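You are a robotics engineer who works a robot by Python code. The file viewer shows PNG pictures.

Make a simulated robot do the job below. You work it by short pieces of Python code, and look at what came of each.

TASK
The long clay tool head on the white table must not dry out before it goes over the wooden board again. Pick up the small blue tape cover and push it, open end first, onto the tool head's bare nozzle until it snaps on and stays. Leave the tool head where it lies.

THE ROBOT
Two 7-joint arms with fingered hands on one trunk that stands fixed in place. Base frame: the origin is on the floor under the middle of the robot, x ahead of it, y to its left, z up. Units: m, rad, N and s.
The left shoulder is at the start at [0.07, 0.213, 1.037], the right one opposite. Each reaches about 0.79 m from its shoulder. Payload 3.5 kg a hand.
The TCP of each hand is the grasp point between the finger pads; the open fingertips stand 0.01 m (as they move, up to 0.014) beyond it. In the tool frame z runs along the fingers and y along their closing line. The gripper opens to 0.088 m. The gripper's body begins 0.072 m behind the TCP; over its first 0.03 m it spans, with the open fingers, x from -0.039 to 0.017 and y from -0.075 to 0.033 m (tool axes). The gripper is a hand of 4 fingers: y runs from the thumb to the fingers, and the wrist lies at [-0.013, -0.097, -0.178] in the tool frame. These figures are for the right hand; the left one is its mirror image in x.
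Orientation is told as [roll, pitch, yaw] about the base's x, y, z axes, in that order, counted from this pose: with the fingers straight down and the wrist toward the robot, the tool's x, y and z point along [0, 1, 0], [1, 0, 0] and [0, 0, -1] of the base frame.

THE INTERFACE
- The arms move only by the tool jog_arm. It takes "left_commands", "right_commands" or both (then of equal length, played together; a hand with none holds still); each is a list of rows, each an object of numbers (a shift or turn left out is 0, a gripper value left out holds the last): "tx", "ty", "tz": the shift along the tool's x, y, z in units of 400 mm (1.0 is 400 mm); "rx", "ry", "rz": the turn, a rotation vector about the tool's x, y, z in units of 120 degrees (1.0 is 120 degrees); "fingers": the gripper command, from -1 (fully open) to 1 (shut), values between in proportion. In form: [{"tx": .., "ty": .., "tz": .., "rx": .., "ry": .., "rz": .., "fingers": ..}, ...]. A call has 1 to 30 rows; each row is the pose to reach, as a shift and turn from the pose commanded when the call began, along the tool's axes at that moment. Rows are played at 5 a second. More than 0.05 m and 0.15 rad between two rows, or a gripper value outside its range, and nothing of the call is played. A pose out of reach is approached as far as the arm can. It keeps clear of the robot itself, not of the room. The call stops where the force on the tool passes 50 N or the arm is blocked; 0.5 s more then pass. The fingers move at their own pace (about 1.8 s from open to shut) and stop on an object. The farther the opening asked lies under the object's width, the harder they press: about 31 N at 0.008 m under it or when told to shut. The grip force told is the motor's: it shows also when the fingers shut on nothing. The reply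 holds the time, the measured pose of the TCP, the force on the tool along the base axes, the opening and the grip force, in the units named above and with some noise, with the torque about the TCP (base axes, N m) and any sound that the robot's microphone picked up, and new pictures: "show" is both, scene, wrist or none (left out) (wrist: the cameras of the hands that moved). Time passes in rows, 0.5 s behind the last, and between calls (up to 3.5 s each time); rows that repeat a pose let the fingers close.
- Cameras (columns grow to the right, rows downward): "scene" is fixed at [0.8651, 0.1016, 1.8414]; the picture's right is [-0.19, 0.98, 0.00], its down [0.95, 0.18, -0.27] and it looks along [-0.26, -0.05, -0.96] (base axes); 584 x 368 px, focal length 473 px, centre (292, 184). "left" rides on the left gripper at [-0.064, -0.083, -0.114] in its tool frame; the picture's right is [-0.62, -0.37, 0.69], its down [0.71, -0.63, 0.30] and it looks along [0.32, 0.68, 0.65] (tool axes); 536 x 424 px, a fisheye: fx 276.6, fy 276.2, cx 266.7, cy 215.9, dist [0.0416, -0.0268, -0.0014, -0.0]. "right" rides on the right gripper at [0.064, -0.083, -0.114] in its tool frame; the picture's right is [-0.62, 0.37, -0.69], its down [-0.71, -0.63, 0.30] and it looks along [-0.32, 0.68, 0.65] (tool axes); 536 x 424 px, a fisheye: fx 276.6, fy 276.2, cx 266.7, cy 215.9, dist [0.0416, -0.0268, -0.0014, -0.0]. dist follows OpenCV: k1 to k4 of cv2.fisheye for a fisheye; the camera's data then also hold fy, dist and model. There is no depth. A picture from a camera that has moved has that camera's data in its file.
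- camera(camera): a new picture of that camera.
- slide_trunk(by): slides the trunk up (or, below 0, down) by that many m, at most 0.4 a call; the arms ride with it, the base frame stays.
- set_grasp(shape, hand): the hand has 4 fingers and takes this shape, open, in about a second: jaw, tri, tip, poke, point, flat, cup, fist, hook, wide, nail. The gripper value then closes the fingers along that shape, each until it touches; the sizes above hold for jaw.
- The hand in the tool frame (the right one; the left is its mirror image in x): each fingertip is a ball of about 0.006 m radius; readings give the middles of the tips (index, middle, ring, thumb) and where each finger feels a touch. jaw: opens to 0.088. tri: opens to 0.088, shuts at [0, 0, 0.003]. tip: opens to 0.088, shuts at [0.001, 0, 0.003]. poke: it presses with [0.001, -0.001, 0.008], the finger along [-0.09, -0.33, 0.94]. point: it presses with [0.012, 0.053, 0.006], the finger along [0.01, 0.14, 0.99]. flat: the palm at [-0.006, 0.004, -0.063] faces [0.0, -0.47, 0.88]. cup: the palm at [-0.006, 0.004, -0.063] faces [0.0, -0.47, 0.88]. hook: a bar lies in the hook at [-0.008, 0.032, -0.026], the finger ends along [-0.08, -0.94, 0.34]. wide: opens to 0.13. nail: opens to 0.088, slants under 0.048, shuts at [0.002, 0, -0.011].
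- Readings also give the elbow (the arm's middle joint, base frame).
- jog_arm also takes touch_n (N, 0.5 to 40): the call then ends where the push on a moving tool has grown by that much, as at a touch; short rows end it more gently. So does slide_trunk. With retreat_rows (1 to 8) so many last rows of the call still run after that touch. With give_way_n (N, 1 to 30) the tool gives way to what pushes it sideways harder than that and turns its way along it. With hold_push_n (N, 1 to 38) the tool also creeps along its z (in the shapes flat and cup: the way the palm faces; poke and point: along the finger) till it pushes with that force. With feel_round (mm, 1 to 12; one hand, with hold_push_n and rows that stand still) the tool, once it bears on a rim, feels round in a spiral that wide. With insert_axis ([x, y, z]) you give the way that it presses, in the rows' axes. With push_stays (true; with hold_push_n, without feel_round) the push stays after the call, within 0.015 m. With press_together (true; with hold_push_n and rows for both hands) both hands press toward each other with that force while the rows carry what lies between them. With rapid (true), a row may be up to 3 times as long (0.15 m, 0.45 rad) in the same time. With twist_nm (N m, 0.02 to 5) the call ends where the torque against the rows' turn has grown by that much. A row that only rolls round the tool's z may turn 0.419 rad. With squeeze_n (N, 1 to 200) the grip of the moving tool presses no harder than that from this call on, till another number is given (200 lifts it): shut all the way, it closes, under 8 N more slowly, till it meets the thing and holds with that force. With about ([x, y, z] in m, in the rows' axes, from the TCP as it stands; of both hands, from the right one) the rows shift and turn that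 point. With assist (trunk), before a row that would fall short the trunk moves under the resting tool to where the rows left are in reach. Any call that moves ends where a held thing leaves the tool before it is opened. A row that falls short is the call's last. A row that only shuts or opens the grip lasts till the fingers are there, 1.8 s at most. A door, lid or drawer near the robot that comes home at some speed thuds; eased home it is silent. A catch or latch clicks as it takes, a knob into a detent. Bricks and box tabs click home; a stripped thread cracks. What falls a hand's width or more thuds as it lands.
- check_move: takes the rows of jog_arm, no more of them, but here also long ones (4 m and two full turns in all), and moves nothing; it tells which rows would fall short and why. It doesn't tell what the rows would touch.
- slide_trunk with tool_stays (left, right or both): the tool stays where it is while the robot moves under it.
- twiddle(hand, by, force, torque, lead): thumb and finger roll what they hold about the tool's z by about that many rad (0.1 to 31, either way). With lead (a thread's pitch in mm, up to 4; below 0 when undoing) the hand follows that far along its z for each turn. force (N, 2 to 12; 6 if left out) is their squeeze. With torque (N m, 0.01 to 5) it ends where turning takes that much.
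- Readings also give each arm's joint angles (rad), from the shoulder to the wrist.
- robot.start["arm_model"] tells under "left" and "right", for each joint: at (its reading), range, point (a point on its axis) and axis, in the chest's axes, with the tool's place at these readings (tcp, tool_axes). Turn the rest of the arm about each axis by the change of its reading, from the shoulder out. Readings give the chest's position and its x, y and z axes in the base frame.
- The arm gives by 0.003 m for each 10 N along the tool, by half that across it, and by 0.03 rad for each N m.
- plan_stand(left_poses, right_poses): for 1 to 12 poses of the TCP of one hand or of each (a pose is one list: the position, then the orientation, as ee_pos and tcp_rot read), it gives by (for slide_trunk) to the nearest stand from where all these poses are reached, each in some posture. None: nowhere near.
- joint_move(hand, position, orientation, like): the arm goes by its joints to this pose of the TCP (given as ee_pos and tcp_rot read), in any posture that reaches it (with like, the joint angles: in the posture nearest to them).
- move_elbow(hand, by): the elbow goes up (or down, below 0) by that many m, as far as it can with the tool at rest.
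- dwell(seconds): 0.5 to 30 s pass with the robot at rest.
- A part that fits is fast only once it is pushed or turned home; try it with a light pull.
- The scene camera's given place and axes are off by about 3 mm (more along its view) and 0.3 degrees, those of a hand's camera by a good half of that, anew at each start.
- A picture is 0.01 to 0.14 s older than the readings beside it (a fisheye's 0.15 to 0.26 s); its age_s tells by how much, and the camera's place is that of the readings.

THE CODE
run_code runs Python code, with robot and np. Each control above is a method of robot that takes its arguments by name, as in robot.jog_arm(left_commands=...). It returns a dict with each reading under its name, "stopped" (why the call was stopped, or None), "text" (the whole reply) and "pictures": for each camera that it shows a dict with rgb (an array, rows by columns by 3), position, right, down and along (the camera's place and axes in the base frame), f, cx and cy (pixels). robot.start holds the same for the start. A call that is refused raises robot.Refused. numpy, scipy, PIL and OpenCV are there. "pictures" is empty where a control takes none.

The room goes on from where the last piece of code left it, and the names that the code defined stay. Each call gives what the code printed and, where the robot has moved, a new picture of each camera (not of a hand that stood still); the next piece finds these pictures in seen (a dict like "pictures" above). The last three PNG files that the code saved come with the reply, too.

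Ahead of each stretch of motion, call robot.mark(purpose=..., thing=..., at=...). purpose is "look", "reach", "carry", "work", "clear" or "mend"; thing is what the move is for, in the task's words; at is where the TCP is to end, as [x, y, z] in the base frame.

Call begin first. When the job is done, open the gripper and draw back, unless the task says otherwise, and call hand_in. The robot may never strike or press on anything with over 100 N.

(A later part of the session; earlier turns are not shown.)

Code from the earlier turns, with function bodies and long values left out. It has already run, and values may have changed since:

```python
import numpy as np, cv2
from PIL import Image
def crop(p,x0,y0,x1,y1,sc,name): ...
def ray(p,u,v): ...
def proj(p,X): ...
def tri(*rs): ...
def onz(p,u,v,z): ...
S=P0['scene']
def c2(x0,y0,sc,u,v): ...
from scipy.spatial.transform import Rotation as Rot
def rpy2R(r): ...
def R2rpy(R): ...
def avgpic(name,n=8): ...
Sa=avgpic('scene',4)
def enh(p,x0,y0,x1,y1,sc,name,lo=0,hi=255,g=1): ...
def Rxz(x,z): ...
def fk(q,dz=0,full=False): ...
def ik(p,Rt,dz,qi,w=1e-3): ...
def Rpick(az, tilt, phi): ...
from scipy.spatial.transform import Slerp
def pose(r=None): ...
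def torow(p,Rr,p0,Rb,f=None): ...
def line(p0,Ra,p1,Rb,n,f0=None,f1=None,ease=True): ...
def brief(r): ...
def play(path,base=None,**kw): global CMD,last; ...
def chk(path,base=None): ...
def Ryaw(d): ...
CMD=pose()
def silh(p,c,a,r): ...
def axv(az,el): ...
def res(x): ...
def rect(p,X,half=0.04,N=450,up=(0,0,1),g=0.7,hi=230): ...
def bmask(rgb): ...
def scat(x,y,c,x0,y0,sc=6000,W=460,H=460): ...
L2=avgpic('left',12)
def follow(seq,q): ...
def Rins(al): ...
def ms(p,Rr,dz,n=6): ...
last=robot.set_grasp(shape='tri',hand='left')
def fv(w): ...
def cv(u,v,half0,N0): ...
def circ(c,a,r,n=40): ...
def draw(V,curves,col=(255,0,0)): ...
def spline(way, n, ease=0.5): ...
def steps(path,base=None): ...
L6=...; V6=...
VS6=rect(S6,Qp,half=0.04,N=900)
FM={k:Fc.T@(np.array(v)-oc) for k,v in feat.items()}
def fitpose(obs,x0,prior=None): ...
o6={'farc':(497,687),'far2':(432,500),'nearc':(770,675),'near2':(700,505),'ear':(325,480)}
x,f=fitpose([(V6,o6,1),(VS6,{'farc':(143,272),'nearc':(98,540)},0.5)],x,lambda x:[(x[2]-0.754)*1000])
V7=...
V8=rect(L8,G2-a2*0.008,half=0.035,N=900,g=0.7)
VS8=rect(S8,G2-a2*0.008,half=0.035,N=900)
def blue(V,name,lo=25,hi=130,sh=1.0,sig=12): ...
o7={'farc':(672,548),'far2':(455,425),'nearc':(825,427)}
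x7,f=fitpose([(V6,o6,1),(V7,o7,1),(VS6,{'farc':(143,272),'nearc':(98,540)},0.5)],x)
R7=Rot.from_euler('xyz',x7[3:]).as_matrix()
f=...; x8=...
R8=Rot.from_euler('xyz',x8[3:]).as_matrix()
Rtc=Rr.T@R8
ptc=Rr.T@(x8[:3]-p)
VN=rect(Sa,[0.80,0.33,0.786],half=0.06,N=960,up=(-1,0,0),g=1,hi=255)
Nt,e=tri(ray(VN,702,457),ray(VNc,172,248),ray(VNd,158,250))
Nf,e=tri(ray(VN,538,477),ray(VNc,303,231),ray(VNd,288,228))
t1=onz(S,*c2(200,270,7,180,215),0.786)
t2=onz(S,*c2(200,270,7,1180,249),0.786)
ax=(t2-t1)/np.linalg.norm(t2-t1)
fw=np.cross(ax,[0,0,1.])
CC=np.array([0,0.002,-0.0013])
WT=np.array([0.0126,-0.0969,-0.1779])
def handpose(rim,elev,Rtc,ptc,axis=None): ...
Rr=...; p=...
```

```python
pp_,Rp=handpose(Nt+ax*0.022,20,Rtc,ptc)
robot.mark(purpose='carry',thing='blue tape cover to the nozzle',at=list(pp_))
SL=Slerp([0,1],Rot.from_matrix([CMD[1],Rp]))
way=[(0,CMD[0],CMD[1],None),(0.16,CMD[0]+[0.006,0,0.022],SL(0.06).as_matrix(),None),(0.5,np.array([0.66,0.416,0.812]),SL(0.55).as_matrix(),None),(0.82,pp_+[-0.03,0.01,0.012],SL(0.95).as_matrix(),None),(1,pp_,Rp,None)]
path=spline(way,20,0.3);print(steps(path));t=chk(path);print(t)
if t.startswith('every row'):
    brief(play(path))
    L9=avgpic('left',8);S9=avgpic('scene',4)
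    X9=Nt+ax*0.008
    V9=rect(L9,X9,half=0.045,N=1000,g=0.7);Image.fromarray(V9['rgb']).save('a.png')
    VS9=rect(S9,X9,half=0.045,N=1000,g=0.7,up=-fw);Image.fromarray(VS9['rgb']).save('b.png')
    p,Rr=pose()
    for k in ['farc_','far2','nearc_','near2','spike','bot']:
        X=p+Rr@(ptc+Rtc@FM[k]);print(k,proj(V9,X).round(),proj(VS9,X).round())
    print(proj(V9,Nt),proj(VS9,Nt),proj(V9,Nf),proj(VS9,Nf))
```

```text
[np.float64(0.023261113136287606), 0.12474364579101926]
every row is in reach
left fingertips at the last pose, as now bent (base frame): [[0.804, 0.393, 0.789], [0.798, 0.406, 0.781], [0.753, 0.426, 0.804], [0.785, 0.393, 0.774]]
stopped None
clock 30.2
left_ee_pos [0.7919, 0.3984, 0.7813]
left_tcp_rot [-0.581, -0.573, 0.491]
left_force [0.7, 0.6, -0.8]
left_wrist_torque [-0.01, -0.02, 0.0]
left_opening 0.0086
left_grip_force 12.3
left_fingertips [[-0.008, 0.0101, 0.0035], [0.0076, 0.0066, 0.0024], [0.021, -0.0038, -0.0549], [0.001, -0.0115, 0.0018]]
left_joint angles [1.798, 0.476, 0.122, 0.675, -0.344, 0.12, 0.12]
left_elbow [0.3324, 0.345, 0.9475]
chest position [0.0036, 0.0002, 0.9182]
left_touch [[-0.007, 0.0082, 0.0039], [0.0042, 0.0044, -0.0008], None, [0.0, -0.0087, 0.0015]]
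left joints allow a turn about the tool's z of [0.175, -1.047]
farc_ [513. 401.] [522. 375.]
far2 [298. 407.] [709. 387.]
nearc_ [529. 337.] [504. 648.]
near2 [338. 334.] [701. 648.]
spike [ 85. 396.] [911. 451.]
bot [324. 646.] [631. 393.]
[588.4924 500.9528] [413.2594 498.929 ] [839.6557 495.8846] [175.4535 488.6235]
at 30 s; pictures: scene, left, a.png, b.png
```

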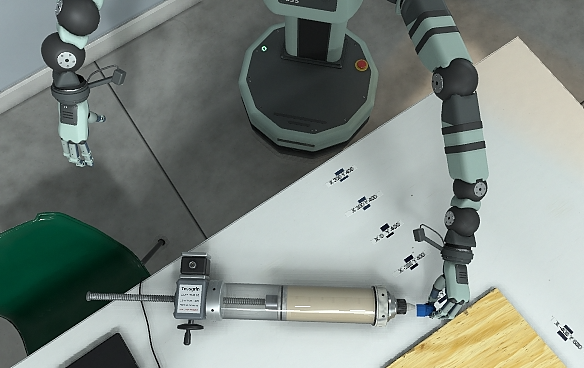

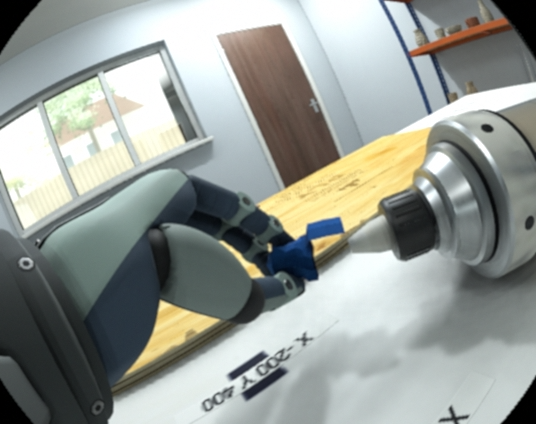

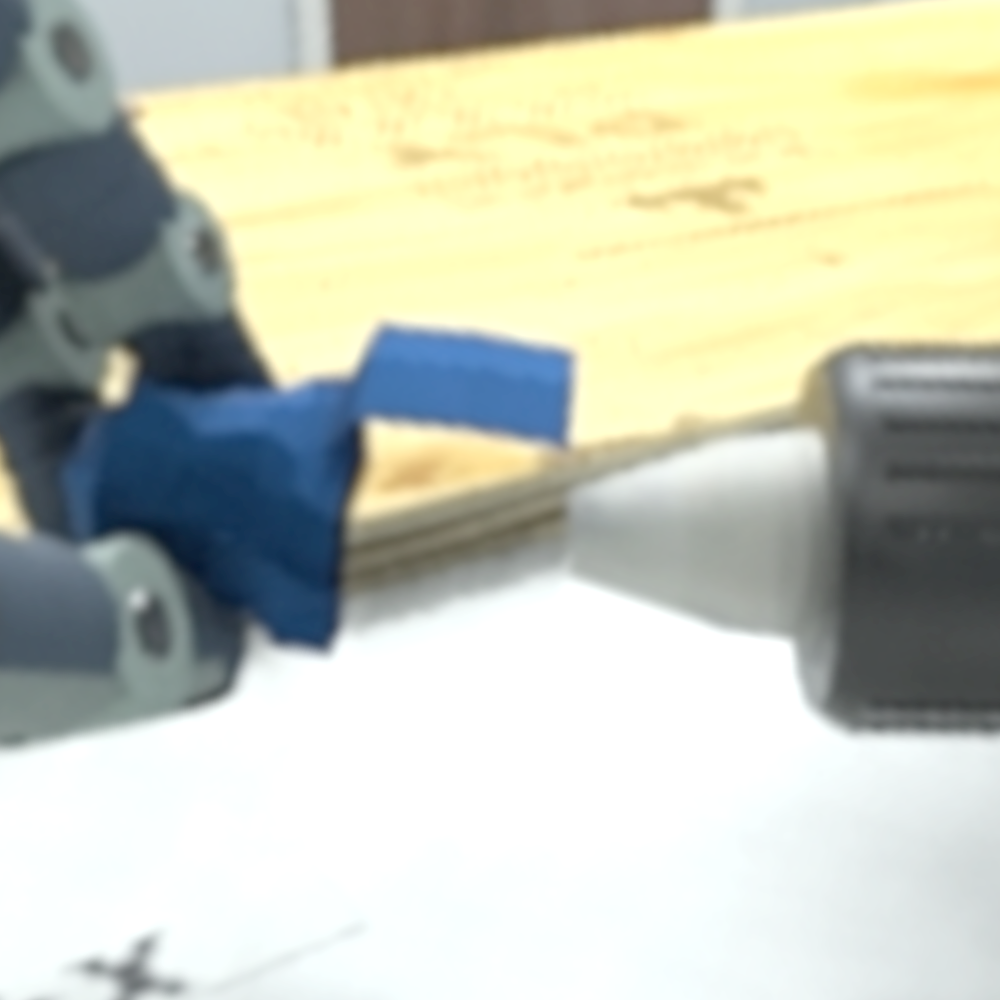

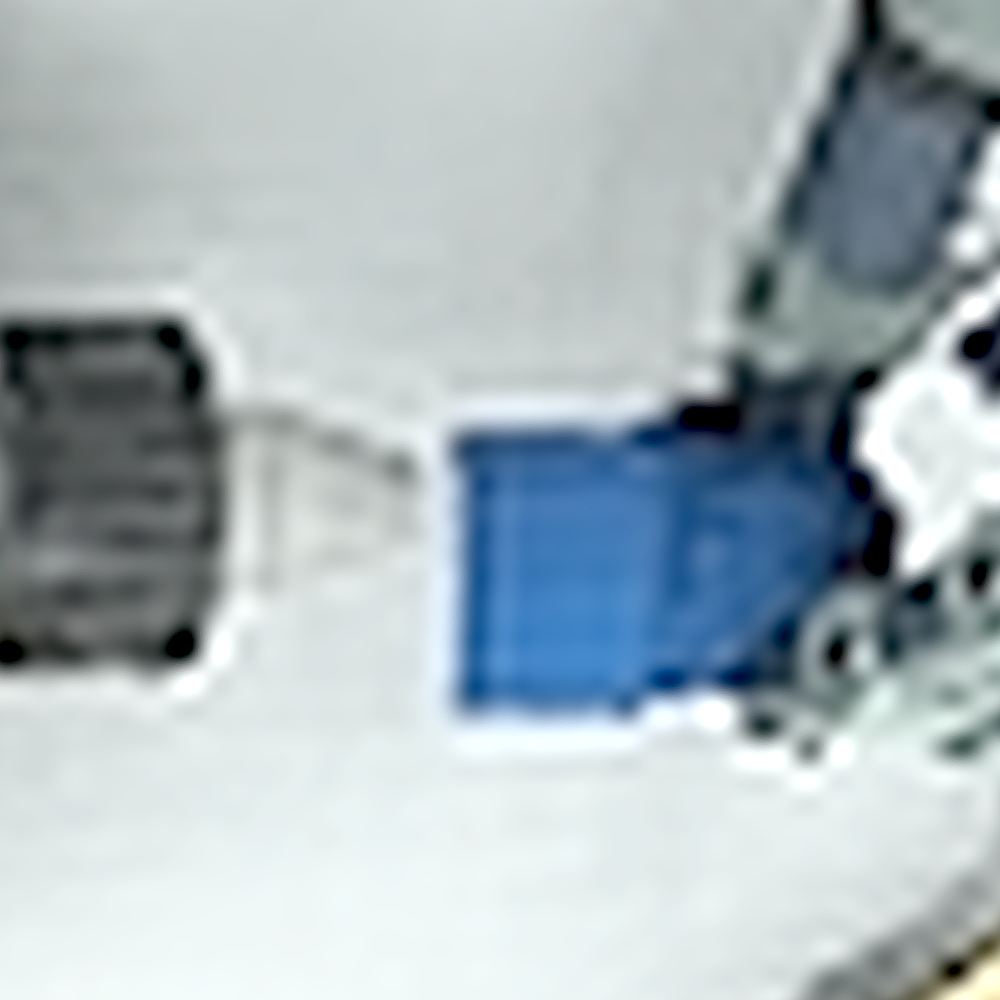

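```python
Nt9,e=tri(ray(V9,568,532),ray(VS9,415,500));print(Nt9,e)
Nf9,e=tri(ray(V9,822,537),ray(VS9,185,492));print(Nf9,e,(Nt9-Nf9)/np.linalg.norm(Nt9-Nf9),np.linalg.norm(Nt9-Nf9))
p,Rr=pose();x0=np.r_[p+Rr@ptc,Rot.from_matrix(Rr@Rtc).as_euler('xyz')]
NB=np.stack([ax,fw,[0,0,1.]],1)
for o9 in [{'farc_':(568,450),'far2':(355,412),'spike':(138,376),'bot':(330,652)},{'farc_':(568,450),'far2':(355,412),'spike':(138,376),'bot':(330,652),'nearc_':(572,355)}]:
    x9,f=fitpose([(V9,o9,1),(VS9,{'farc_':(452,430),'nearc_':(455,712),'near2':(640,712)},0.7)],x0);print(x9[:3],np.degrees(x9[3:]),f.round(1))
    R9=Rot.from_euler('xyz',x9[3:]).as_matrix()
    print('rim centre rel tip (ax,fw,up)',NB.T@(x9[:3]+R9@CC-Nt9)*1000,'axis',NB.T@R9[:,0],'flap',NB.T@R9@[0,-0.46,0.89])
    print('in tool',Rr.T@(x9[:3]-p),Rr.T@R9[:,0])
def cup(x): 
    R_=Rot.from_euler('xyz',x[3:]).as_matrix();c=x[:3]+R_@CC
    return [circ(c+R_[:,0]*t,R_[:,0],r) for t,r in [(-0.018,0.0175),(0,0.0175),(0.0,0.012),(0.012,0.0095),(0.024,0.007)]]+[np.array([c-R_[:,0]*0.045,c+R_[:,0]*0.027])]
def noz(Nt): return [circ(Nt-ax*t,ax,r) for t,r in [(0,0.0035),(0.016,0.0088),(0.022,0.0088),(0.024,0.016)]]+[np.array([Nt-ax*0.04,Nt+ax*0.05])]
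def both(V,x,N):
    W=dict(V);W['rgb']=draw(V,cup(x));return draw(W,noz(N),(0,200,0))
Image.fromarray(both(V9,x9,Nt9)).save('a.png');Image.fromarray(both(VS9,x9,Nt9)).save('b.png')
```

```text
[0.7965 0.3593 0.782 ] [0.0004, 0.0004]
[0.7992 0.3374 0.7825] [0.0003, 0.0003] [-0.1232  0.9921 -0.0225] 0.02210597735934115
[0.7995 0.3807 0.7832] [-15.7623 -10.922   99.4921] [-0.2  0.2 -0.4  0.2 -0.5  0.2  0.2  0.3  0.7  0.1 -0.   0.1 -0.6  0.4
  0.1  0.4 -0.3 -0.1 -0.6 -0.5 -0.1]
rim centre rel tip (ax,fw,up) [20.9825  4.723  -0.5969] axis [ 0.9818 -0.0104  0.1895] flap [-0.1838  0.2029  0.9637]
in tool [-0.0174 -0.0004  0.0085] [ 0.7837  0.3664 -0.5015]
[0.8009 0.3804 0.7846] [-23.9521  -9.3221  99.3821] [-0.2  0.2 -0.5  0.3 -0.8  0.1  0.1  0.3  0.7  0.2  1.2  0.9 -0.  -0.9
 -0.4 -0.6  0.1  0.1  0.3 -0.4 -0.1 -0.8 -0.6 -0.1]
rim centre rel tip (ax,fw,up) [20.4568  6.3027  0.5994] axis [ 0.9868 -0.0086  0.162 ] flap [-0.1615  0.0605  0.9869]
in tool [-0.0185  0.0013  0.0085] [ 0.8008  0.3544 -0.4829]
at 30 s; pictures: a.png, b.png
```

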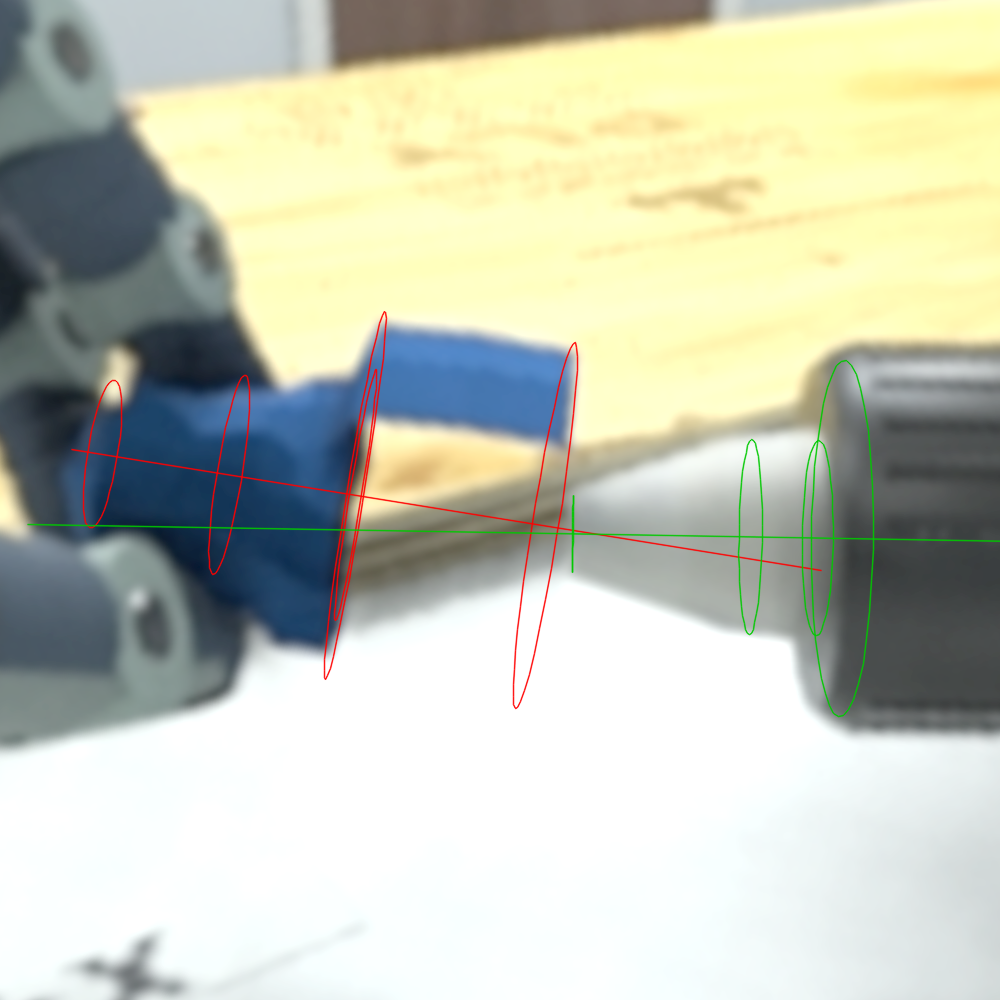

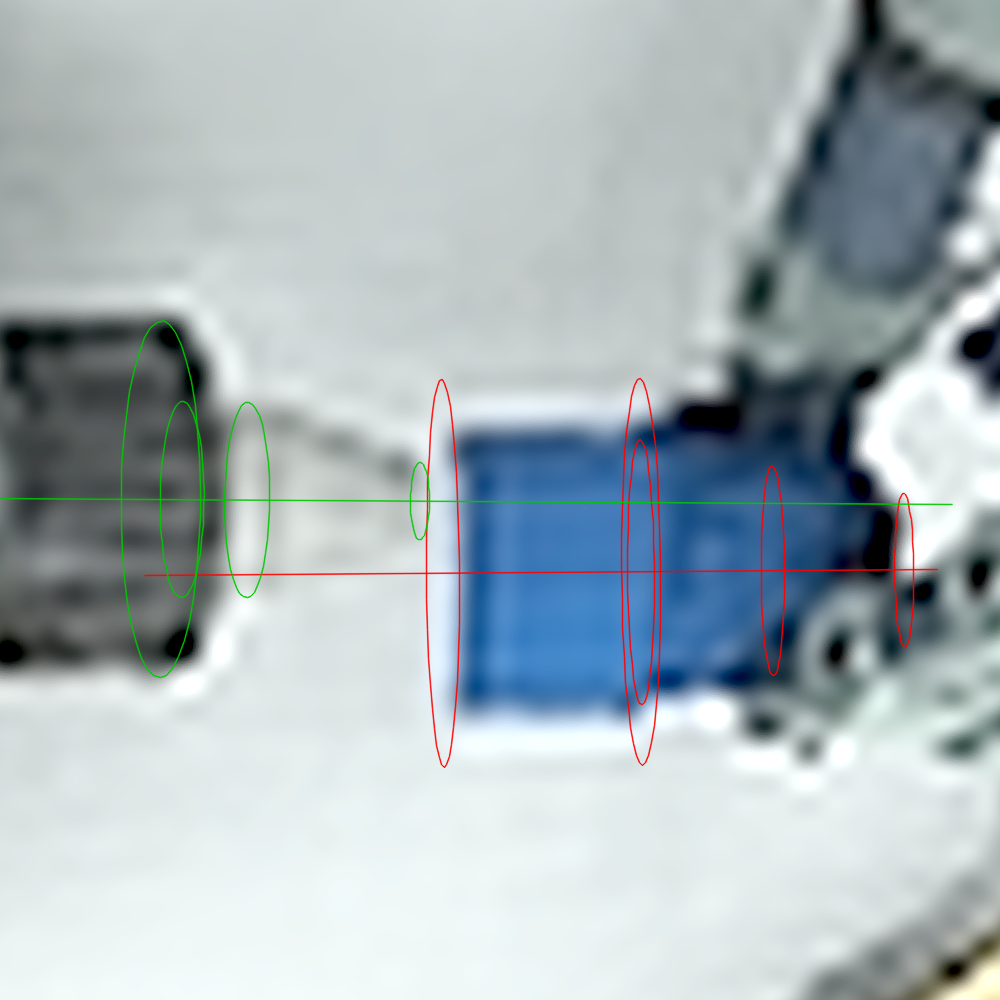

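```python
x9,f=fitpose([(V9,{'farc_':(568,450),'far2':(355,412),'spike':(138,376),'bot':(330,652)},1),(VS9,{'farc_':(452,430),'nearc_':(455,712),'near2':(640,712)},0.7)],x0)
R9=Rot.from_euler('xyz',x9[3:]).as_matrix();p,Rr=pose()
rim=x9[:3]+R9@CC
def align(axis_now,frac=1.0):
    v=np.cross(axis_now,ax);return Rot.from_rotvec(v/np.linalg.norm(v)*np.arcsin(np.linalg.norm(v))*frac).as_matrix()
dR=align(R9[:,0],0.9)
tgt=Nt9+np.array([0,0,0.0005])
def moved(t): return t+dR@(CMD[0]-rim)
Rn=dR@CMD[1]
robot.mark(purpose='work',thing='push the blue tape cover onto the nozzle',at=list(moved(tgt-ax*0.021)))
way=[(0,CMD[0],CMD[1],None),(0.6,moved(tgt+ax*0.011),Rn,None),(1,moved(tgt+ax*0.0005),Rn,None)]
path=spline(way,7,0.3);t=chk(path);print(t)
def look(n=6):
    global Lx,Sx,Vx,VSx
    Lx=avgpic('left',n);Sx=avgpic('scene',3)
    Xx=Nt9-ax*0.005
    Vx=rect(Lx,Xx,half=0.04,N=1000,g=0.7);Image.fromarray(Vx['rgb']).save('a.png')
    VSx=rect(Sx,Xx,half=0.04,N=1000,g=0.7,up=-fw);Image.fromarray(VSx['rgb']).save('b.png')
    print('nozzle',proj(Vx,Nt9),proj(VSx,Nt9),proj(Vx,Nf9),proj(VSx,Nf9))
Rtc=Rr.T@R9;ptc=Rr.T@(x9[:3]-p)
if t.startswith('every row'):
    brief(play(path,touch_n=3));look()
    p,Rr=pose()
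    for k in ['farc_','far2','nearc_','near2','spike','bot']:
        X=p+Rr@(ptc+Rtc@FM[k]);print(k,proj(Vx,X).round(),proj(VSx,X).round())
```

```text
every row is in reach
left fingertips at the last pose, as now bent (base frame): [[0.801, 0.373, 0.788], [0.796, 0.384, 0.777], [0.749, 0.412, 0.8], [0.783, 0.37, 0.773]]
stopped None
clock 32.1
left_ee_pos [0.7908, 0.3755, 0.7803]
left_tcp_rot [-0.768, -0.506, 0.574]
left_force [0.3, 0.1, 0.1]
left_wrist_torque [0.02, 0.0, 0.01]
left_opening 0.0085
left_grip_force 12.1
left_fingertips [[-0.008, 0.0101, 0.0035], [0.0081, 0.0057, 0.0033], [0.021, -0.0038, -0.0549], [0.0001, -0.0119, 0.0022]]
left_joint angles [1.787, 0.499, 0.195, 0.724, -0.386, 0.15, 0.192]
left_elbow [0.3311, 0.3493, 0.9461]
chest position [0.0036, 0.0002, 0.9182]
left_touch [[-0.0065, 0.0076, 0.003], [0.0039, 0.0038, -0.0003], None, [-0.0009, -0.0084, 0.0012]]
left joints allow a turn about the tool's z of [0.175, -1.047]
nozzle [437.0505 498.935 ] [560.1294 499.8822] [714.4936 499.6666] [292.6702 489.2903]
farc_ [689. 361.] [379. 361.]
far2 [444. 367.] [592. 375.]
nearc_ [679. 308.] [353. 666.]
near2 [462. 301.] [577. 668.]
spike [193. 356.] [822. 448.]
bot [457. 646.] [515. 361.]
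at 32 s; pictures: scene, left, a.png, b.png
```

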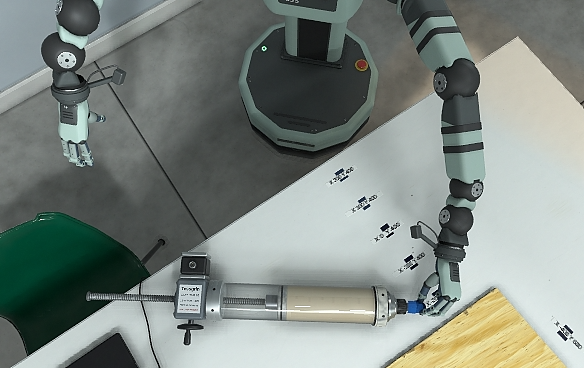

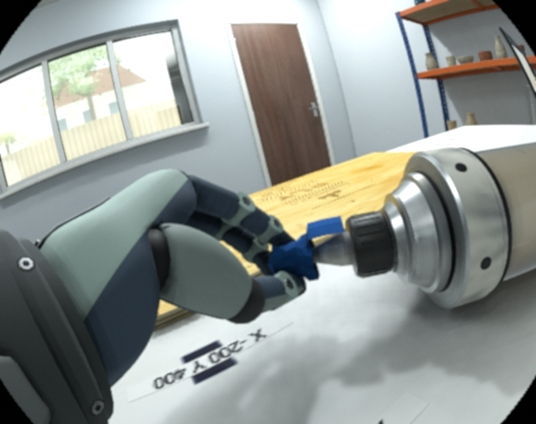

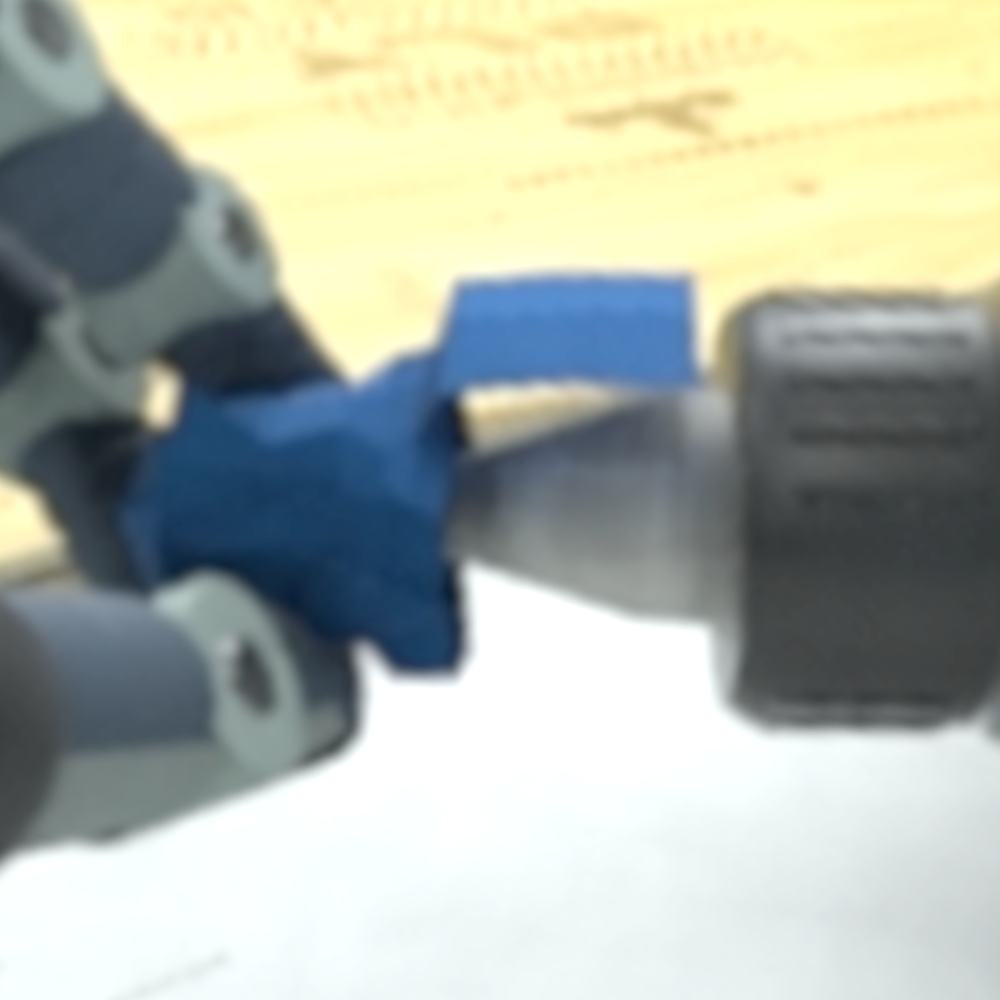

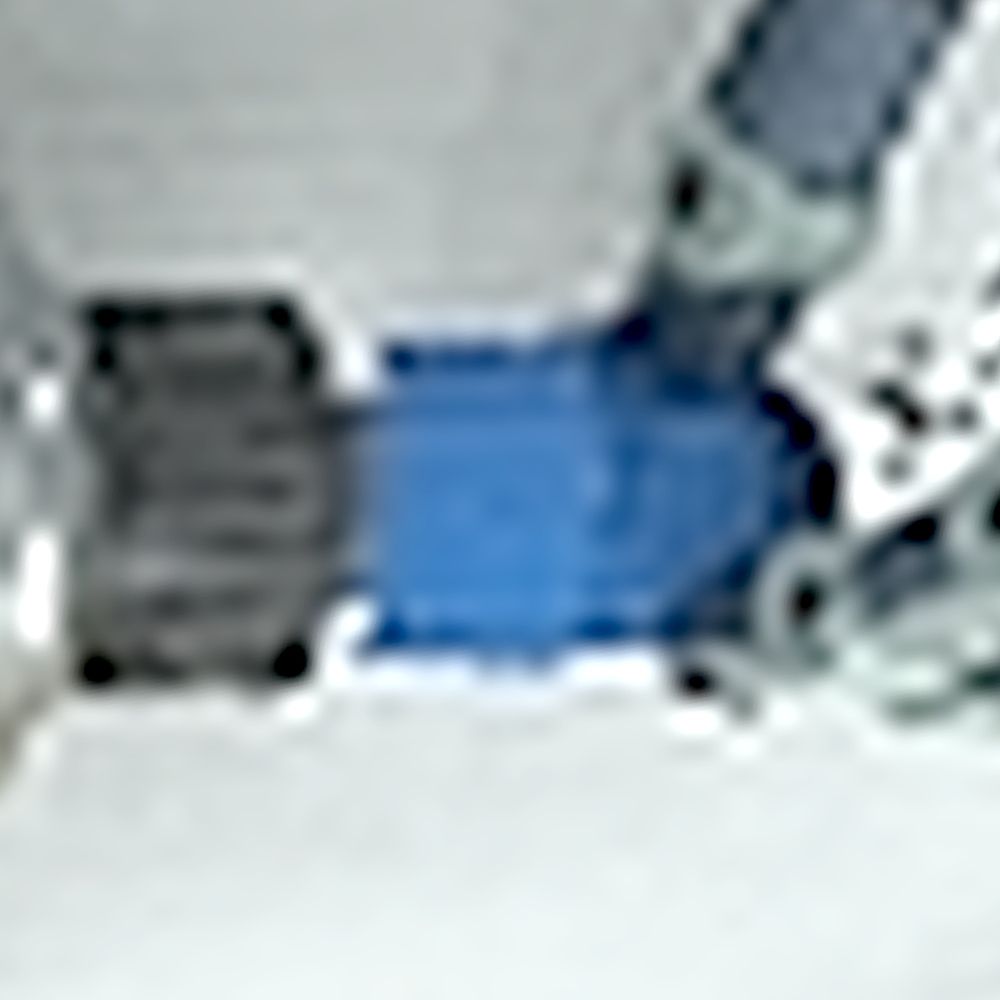

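```python
pin0=CMD[0].copy();Rin=CMD[1].copy()
path=line(CMD[0],CMD[1],CMD[0]-ax*0.025+[0,0,0.0003],CMD[1],12,ease=False)
r=play(path,touch_n=10);brief(r);print([l for l in r['text'].split('\n') if ':' not in l or 'sound' in l or 'heard' in l])
print('travel',NB.T@(pose()[0]-pin0),'force',NB.T@np.array(r['left_force']))
look()
```

```text
stopped None
clock 34.8
left_ee_pos [0.7942, 0.357, 0.7803]
left_tcp_rot [-0.766, -0.508, 0.582]
left_force [-2.4, 7.5, 0.3]
left_wrist_torque [-0.06, 0.0, 0.0]
left_opening 0.0086
left_grip_force 12.3
left_fingertips [[-0.007, 0.0104, 0.0028], [0.0077, 0.0069, 0.0031], [0.021, -0.0038, -0.0549], [0.0015, -0.0109, 0.0018]]
left_joint angles [1.822, 0.468, 0.201, 0.792, -0.34, 0.201, 0.187]
left_elbow [0.333, 0.3423, 0.9553]
chest position [0.0037, 0.0005, 0.9169]
left_touch [[-0.0072, 0.008, 0.0035], [0.0045, 0.0046, 0.0023], None, [0.0001, -0.0086, 0.0024]]
left joints allow a turn about the tool's z of [0.175, -1.047]
heard snap
['heard: snap']
travel [-0.0187  0.0008  0.0003] force [ 7.7806 -1.2132  0.3   ]
nozzle [438.1331 495.0375] [560.1294 499.8822] [713.3469 513.2905] [292.6702 489.2903]
at 35 s; pictures: scene, left, a.png, b.png
```

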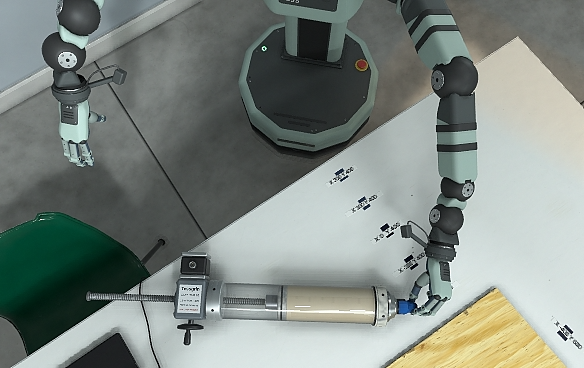

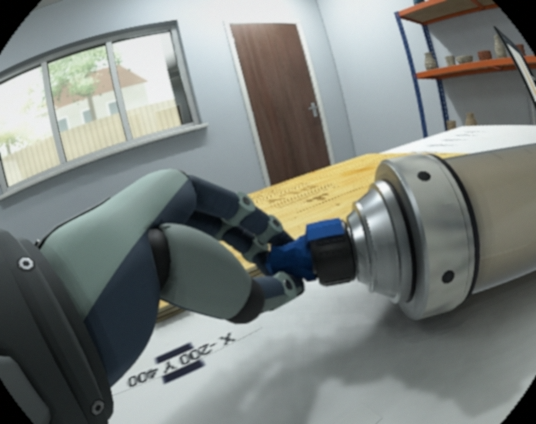

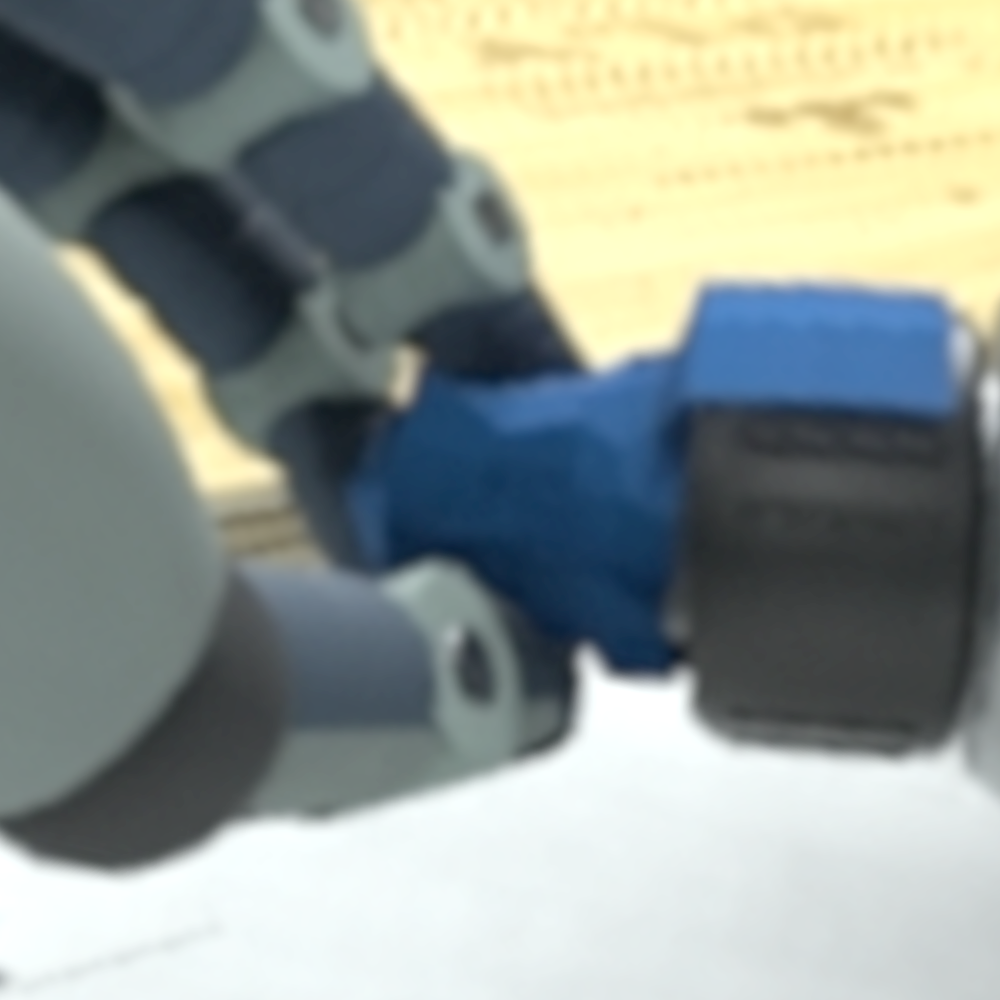

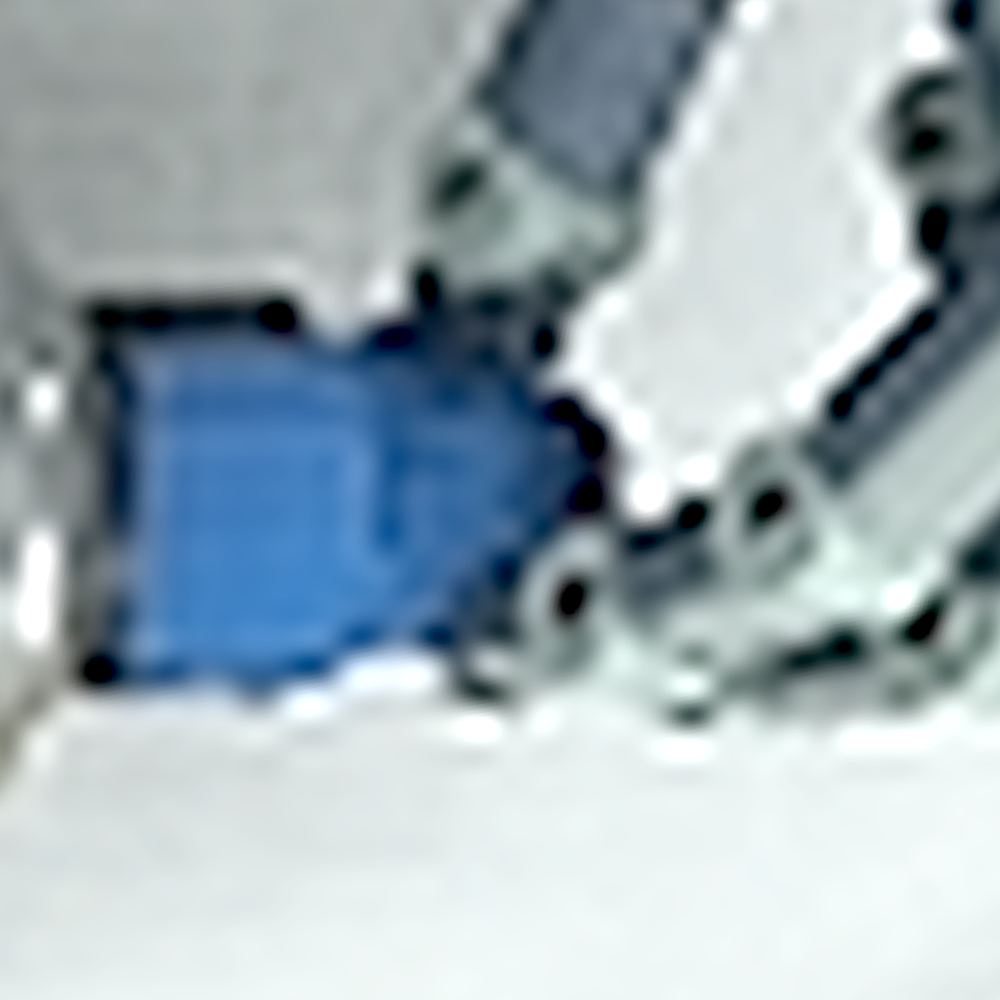

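```python
pseat=pose()[0].copy();Vseat=Vx
d=(pseat-CMD[0])@ax;print('command is ahead by',d)
tg=CMD[0]+ax*(d+0.0015)
robot.mark(purpose='work',thing='light pull to check that the blue tape cover holds',at=list(tg))
path=line(CMD[0],CMD[1],tg,CMD[1],3)+[(tg,CMD[1],None)]*2
r=play(path);brief(r)
print('moved',NB.T@(pose()[0]-pseat),'force',NB.T@np.array(r['left_force']),NB.T@np.array(r.get('left_mean force',[0,0,0])))
look()
```

```text
command is ahead by 0.006292569875868042
stopped None
clock 35.9
left_ee_pos [0.7926, 0.3589, 0.7811]
left_tcp_rot [-0.769, -0.504, 0.573]
left_force [1.6, 1.1, -1.5]
left_wrist_torque [0.02, -0.06, -0.01]
left_opening 0.0085
left_grip_force 12.1
left_fingertips [[-0.0085, 0.01, 0.0029], [0.0077, 0.0069, 0.0031], [0.021, -0.0038, -0.0549], [0.0015, -0.0109, 0.0018]]
left_joint angles [1.82, 0.475, 0.197, 0.787, -0.354, 0.19, 0.185]
left_elbow [0.3335, 0.3418, 0.9557]
chest position [0.0049, 0.0003, 0.9159]
left_mean force [0.8, 1.0, -1.37]
left_touch [[-0.0067, 0.008, 0.0051], [0.0041, 0.0039, 0.0015], None, [-0.0012, -0.0081, 0.002]]
right_mean force [-0.67, -0.01, 0.48]
left joints allow a turn about the tool's z of [0.175, -1.047]
moved [ 0.0021 -0.0013  0.0008] force [ 0.8398  1.7507 -1.5   ] [ 0.8645  0.9448 -1.37  ]
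nozzle [437.9119 495.5132] [560.1294 499.8822] [713.735  511.6562] [292.6702 489.2903]
at 36 s; pictures: scene, a.png, b.png
```

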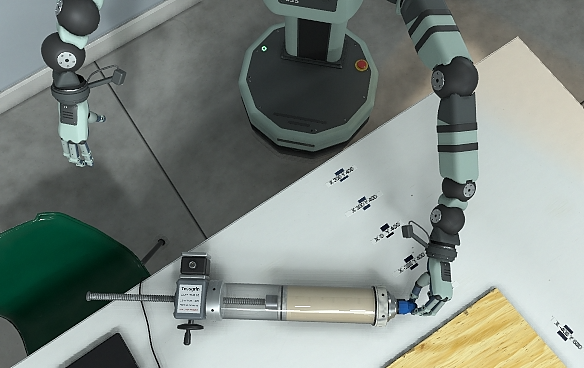

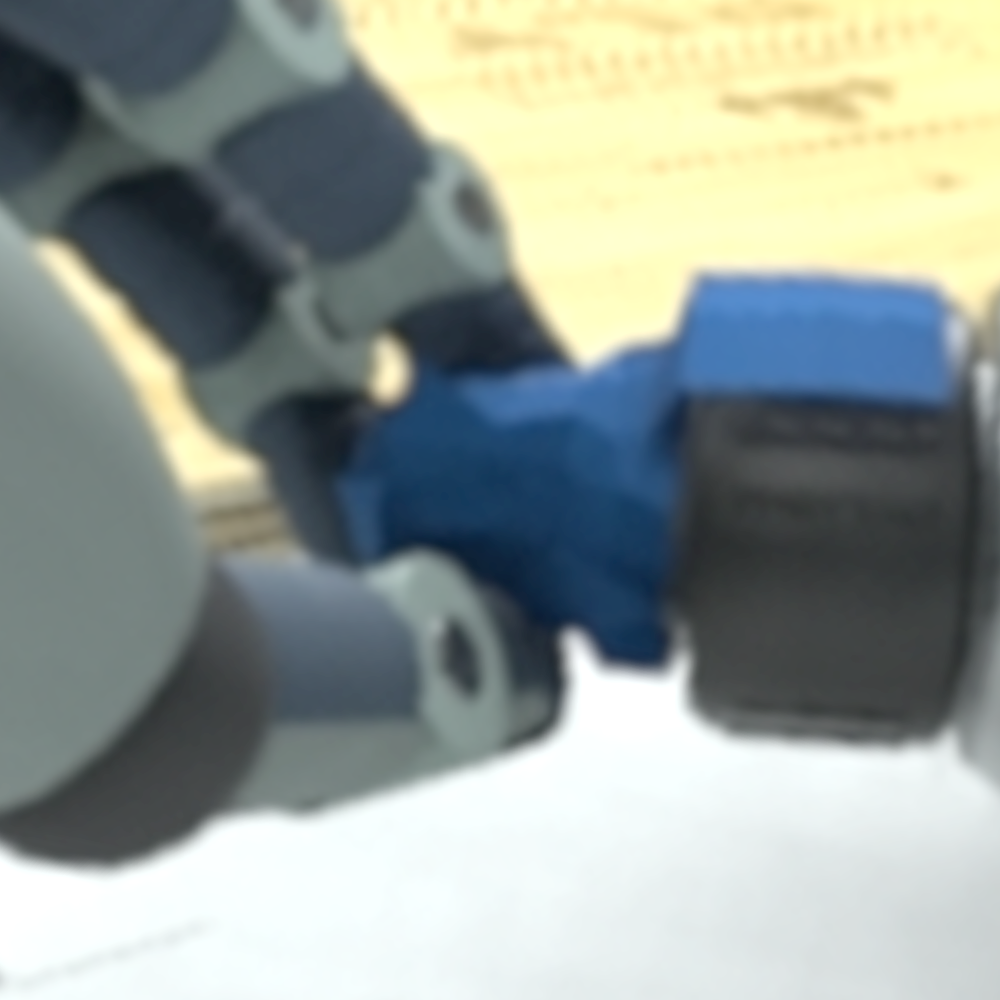

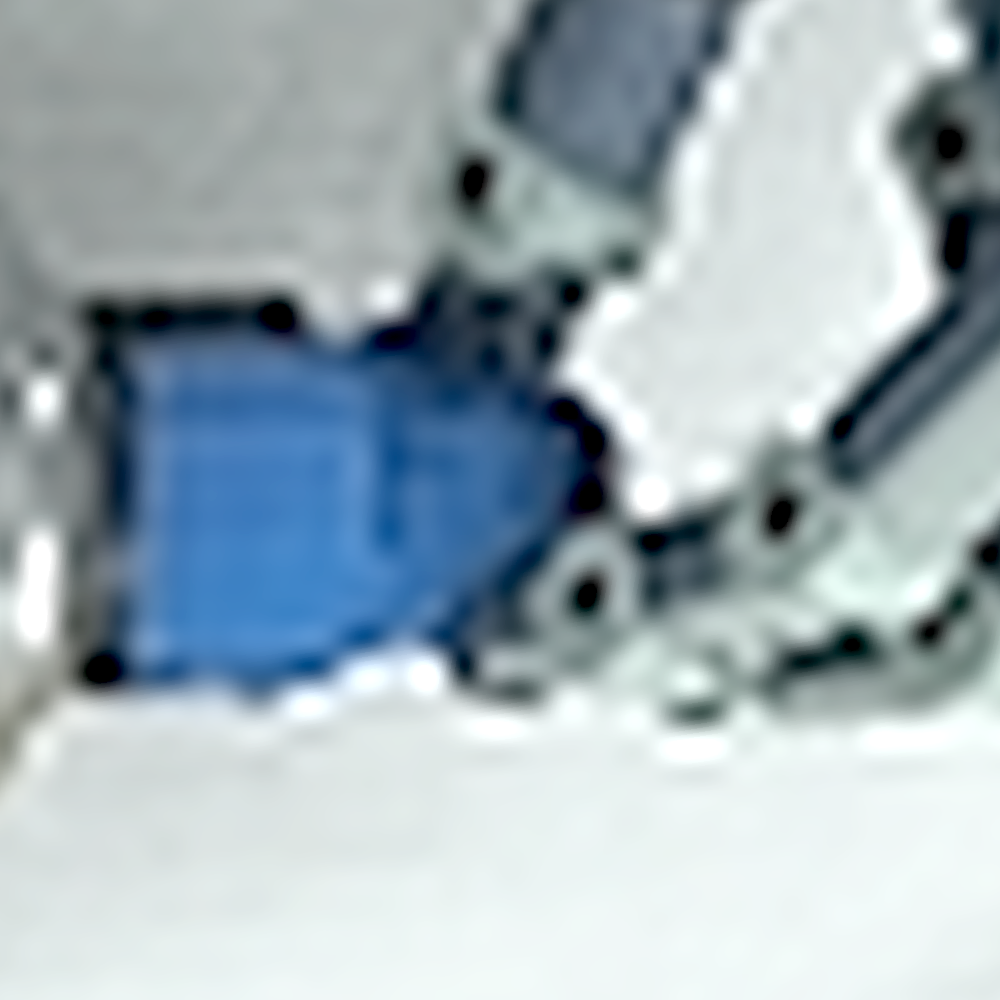

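```python
tg=CMD[0]+ax*0.003
path=line(CMD[0],CMD[1],tg,CMD[1],2)+[(tg,CMD[1],None)]*2
r=play(path);brief(r)
print('moved',NB.T@(pose()[0]-pseat),'force',NB.T@np.array(r['left_force']),NB.T@np.array(r.get('left_mean force',[0,0,0])))
look()
```

```text
stopped None
clock 36.8
left_ee_pos [0.7928, 0.3617, 0.7816]
left_tcp_rot [-0.766, -0.506, 0.573]
left_force [0.4, -0.8, -1.4]
left_wrist_torque [0.04, 0.01, 0.01]
left_opening 0.0081
left_grip_force 11.7
left_fingertips [[-0.0073, 0.01, 0.0034], [0.0088, 0.0068, 0.0024], [0.021, -0.0038, -0.0549], [-0.0005, -0.0128, 0.0018]]
left_joint angles [1.819, 0.48, 0.195, 0.778, -0.36, 0.182, 0.185]
left_elbow [0.3332, 0.3443, 0.9545]
chest position [0.0045, 0.0003, 0.916]
left_mean force [0.39, -0.3, -1.56]
left_touch [[-0.0072, 0.0071, 0.0037], [0.0042, 0.0044, -0.0003], None, [-0.0008, -0.0087, 0.003]]
right_mean force [-0.41, 0.31, 0.61]
left joints allow a turn about the tool's z of [0.175, -1.047]
heard pop
moved [ 0.0049 -0.0007  0.0013] force [-0.8522  0.2717 -1.4   ] [-0.3566  0.339  -1.56  ]
nozzle [437.6153 496.2792] [560.1294 499.8822] [714.2274 509.0458] [292.6702 489.2903]
at 37 s; pictures: scene, left, a.png, b.png
```

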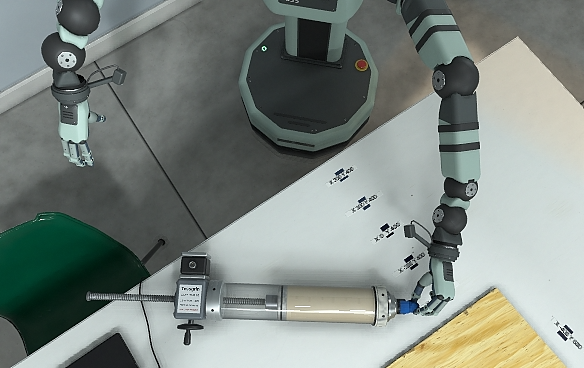

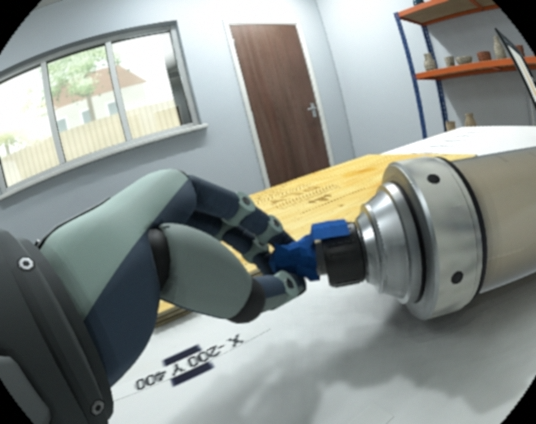

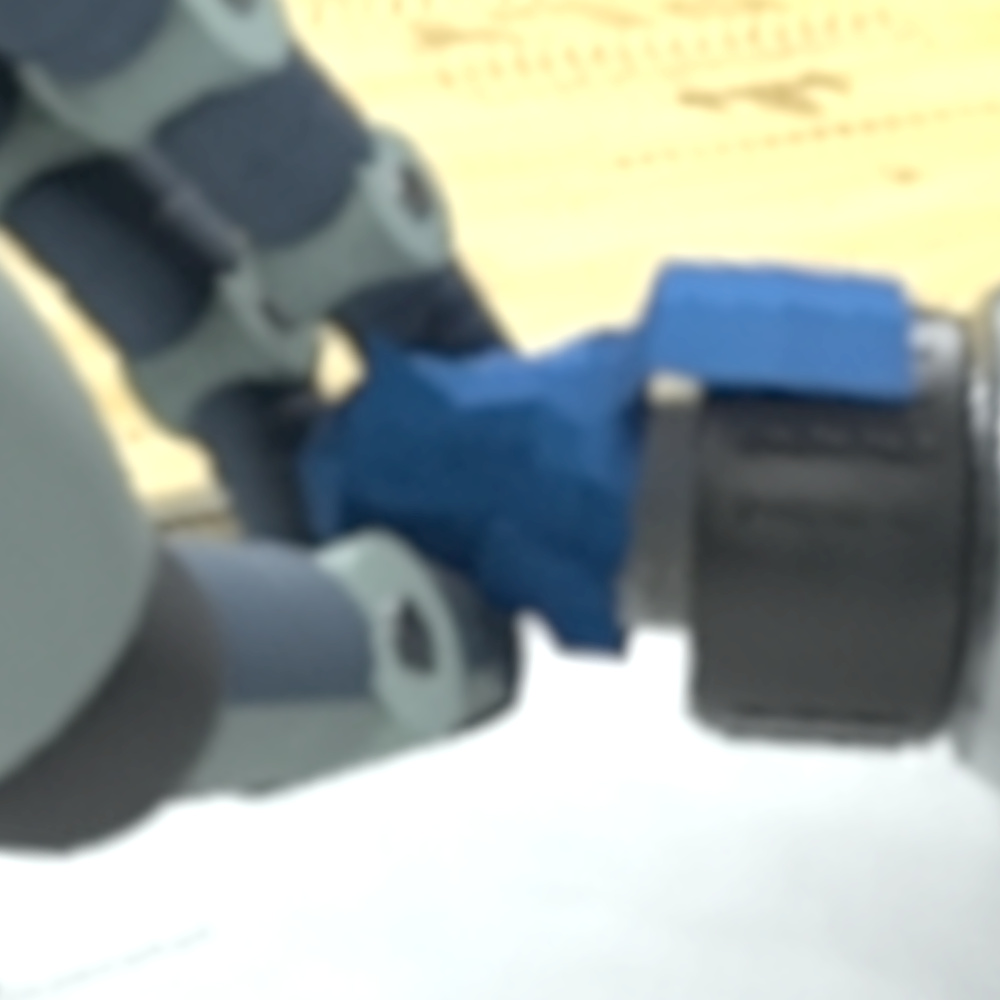

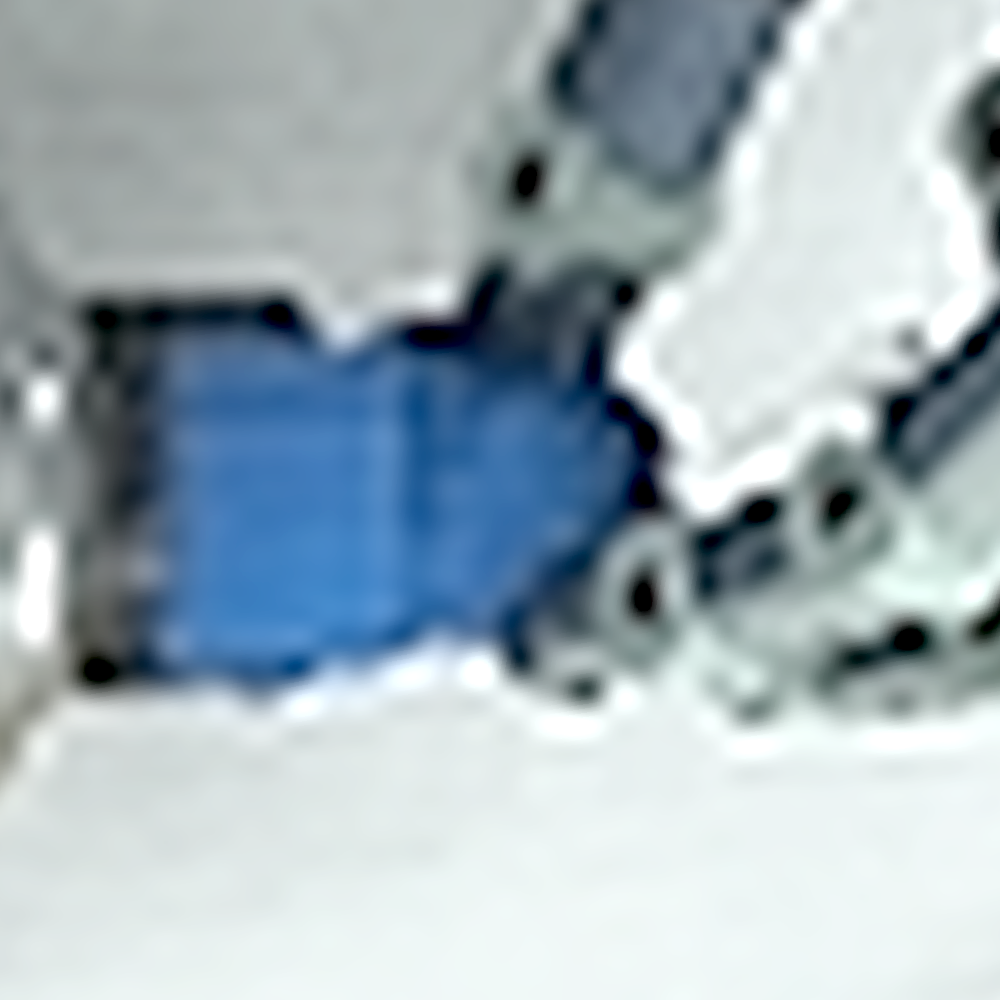

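```python
tg=pin0-ax*0.0265+np.array([0,0,-0.0005])
robot.mark(purpose='mend',thing='push the blue tape cover home again after the test pull popped it loose',at=list(pseat))
path=line(CMD[0],CMD[1],tg,CMD[1],6,ease=False)+[(tg,CMD[1],None)]*2
r=play(path,touch_n=13);brief(r)
print('moved',NB.T@(pose()[0]-pseat),'force',NB.T@np.array(r['left_force']),NB.T@np.array(r.get('left_mean force',[0,0,0])))
look()
```

```text
stopped None
clock 38.6
left_ee_pos [0.7934, 0.3567, 0.7809]
left_tcp_rot [-0.769, -0.508, 0.582]
left_force [-2.3, 7.9, -0.3]
left_wrist_torque [-0.02, 0.02, 0.01]
left_opening 0.0075
left_grip_force 12.0
left_fingertips [[-0.0073, 0.01, 0.0034], [0.0088, 0.0068, 0.0024], [0.021, -0.0038, -0.0549], [0.001, -0.0103, 0.0015]]
left_joint angles [1.822, 0.466, 0.201, 0.791, -0.339, 0.199, 0.187]
left_elbow [0.3361, 0.344, 0.9547]
chest position [0.0031, 0.0022, 0.9168]
left_mean force [-2.71, 7.24, 0.52]
left_touch [[-0.0075, 0.0084, 0.0042], [0.0041, 0.0039, 0.001], None, [0.0002, -0.0083, 0.003]]
right_mean force [-0.01, 0.38, -0.51]
left joints allow a turn about the tool's z of [0.349, -1.047]
moved [-0.0002 -0.0008  0.0006] force [ 8.1604 -1.0526 -0.3   ] [ 7.5716 -1.5596  0.52  ]
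nozzle [438.2306 494.8251] [560.1294 499.8822] [713.1479 514.0436] [292.6702 489.2903]
at 39 s; pictures: scene, left, a.png, b.png
```

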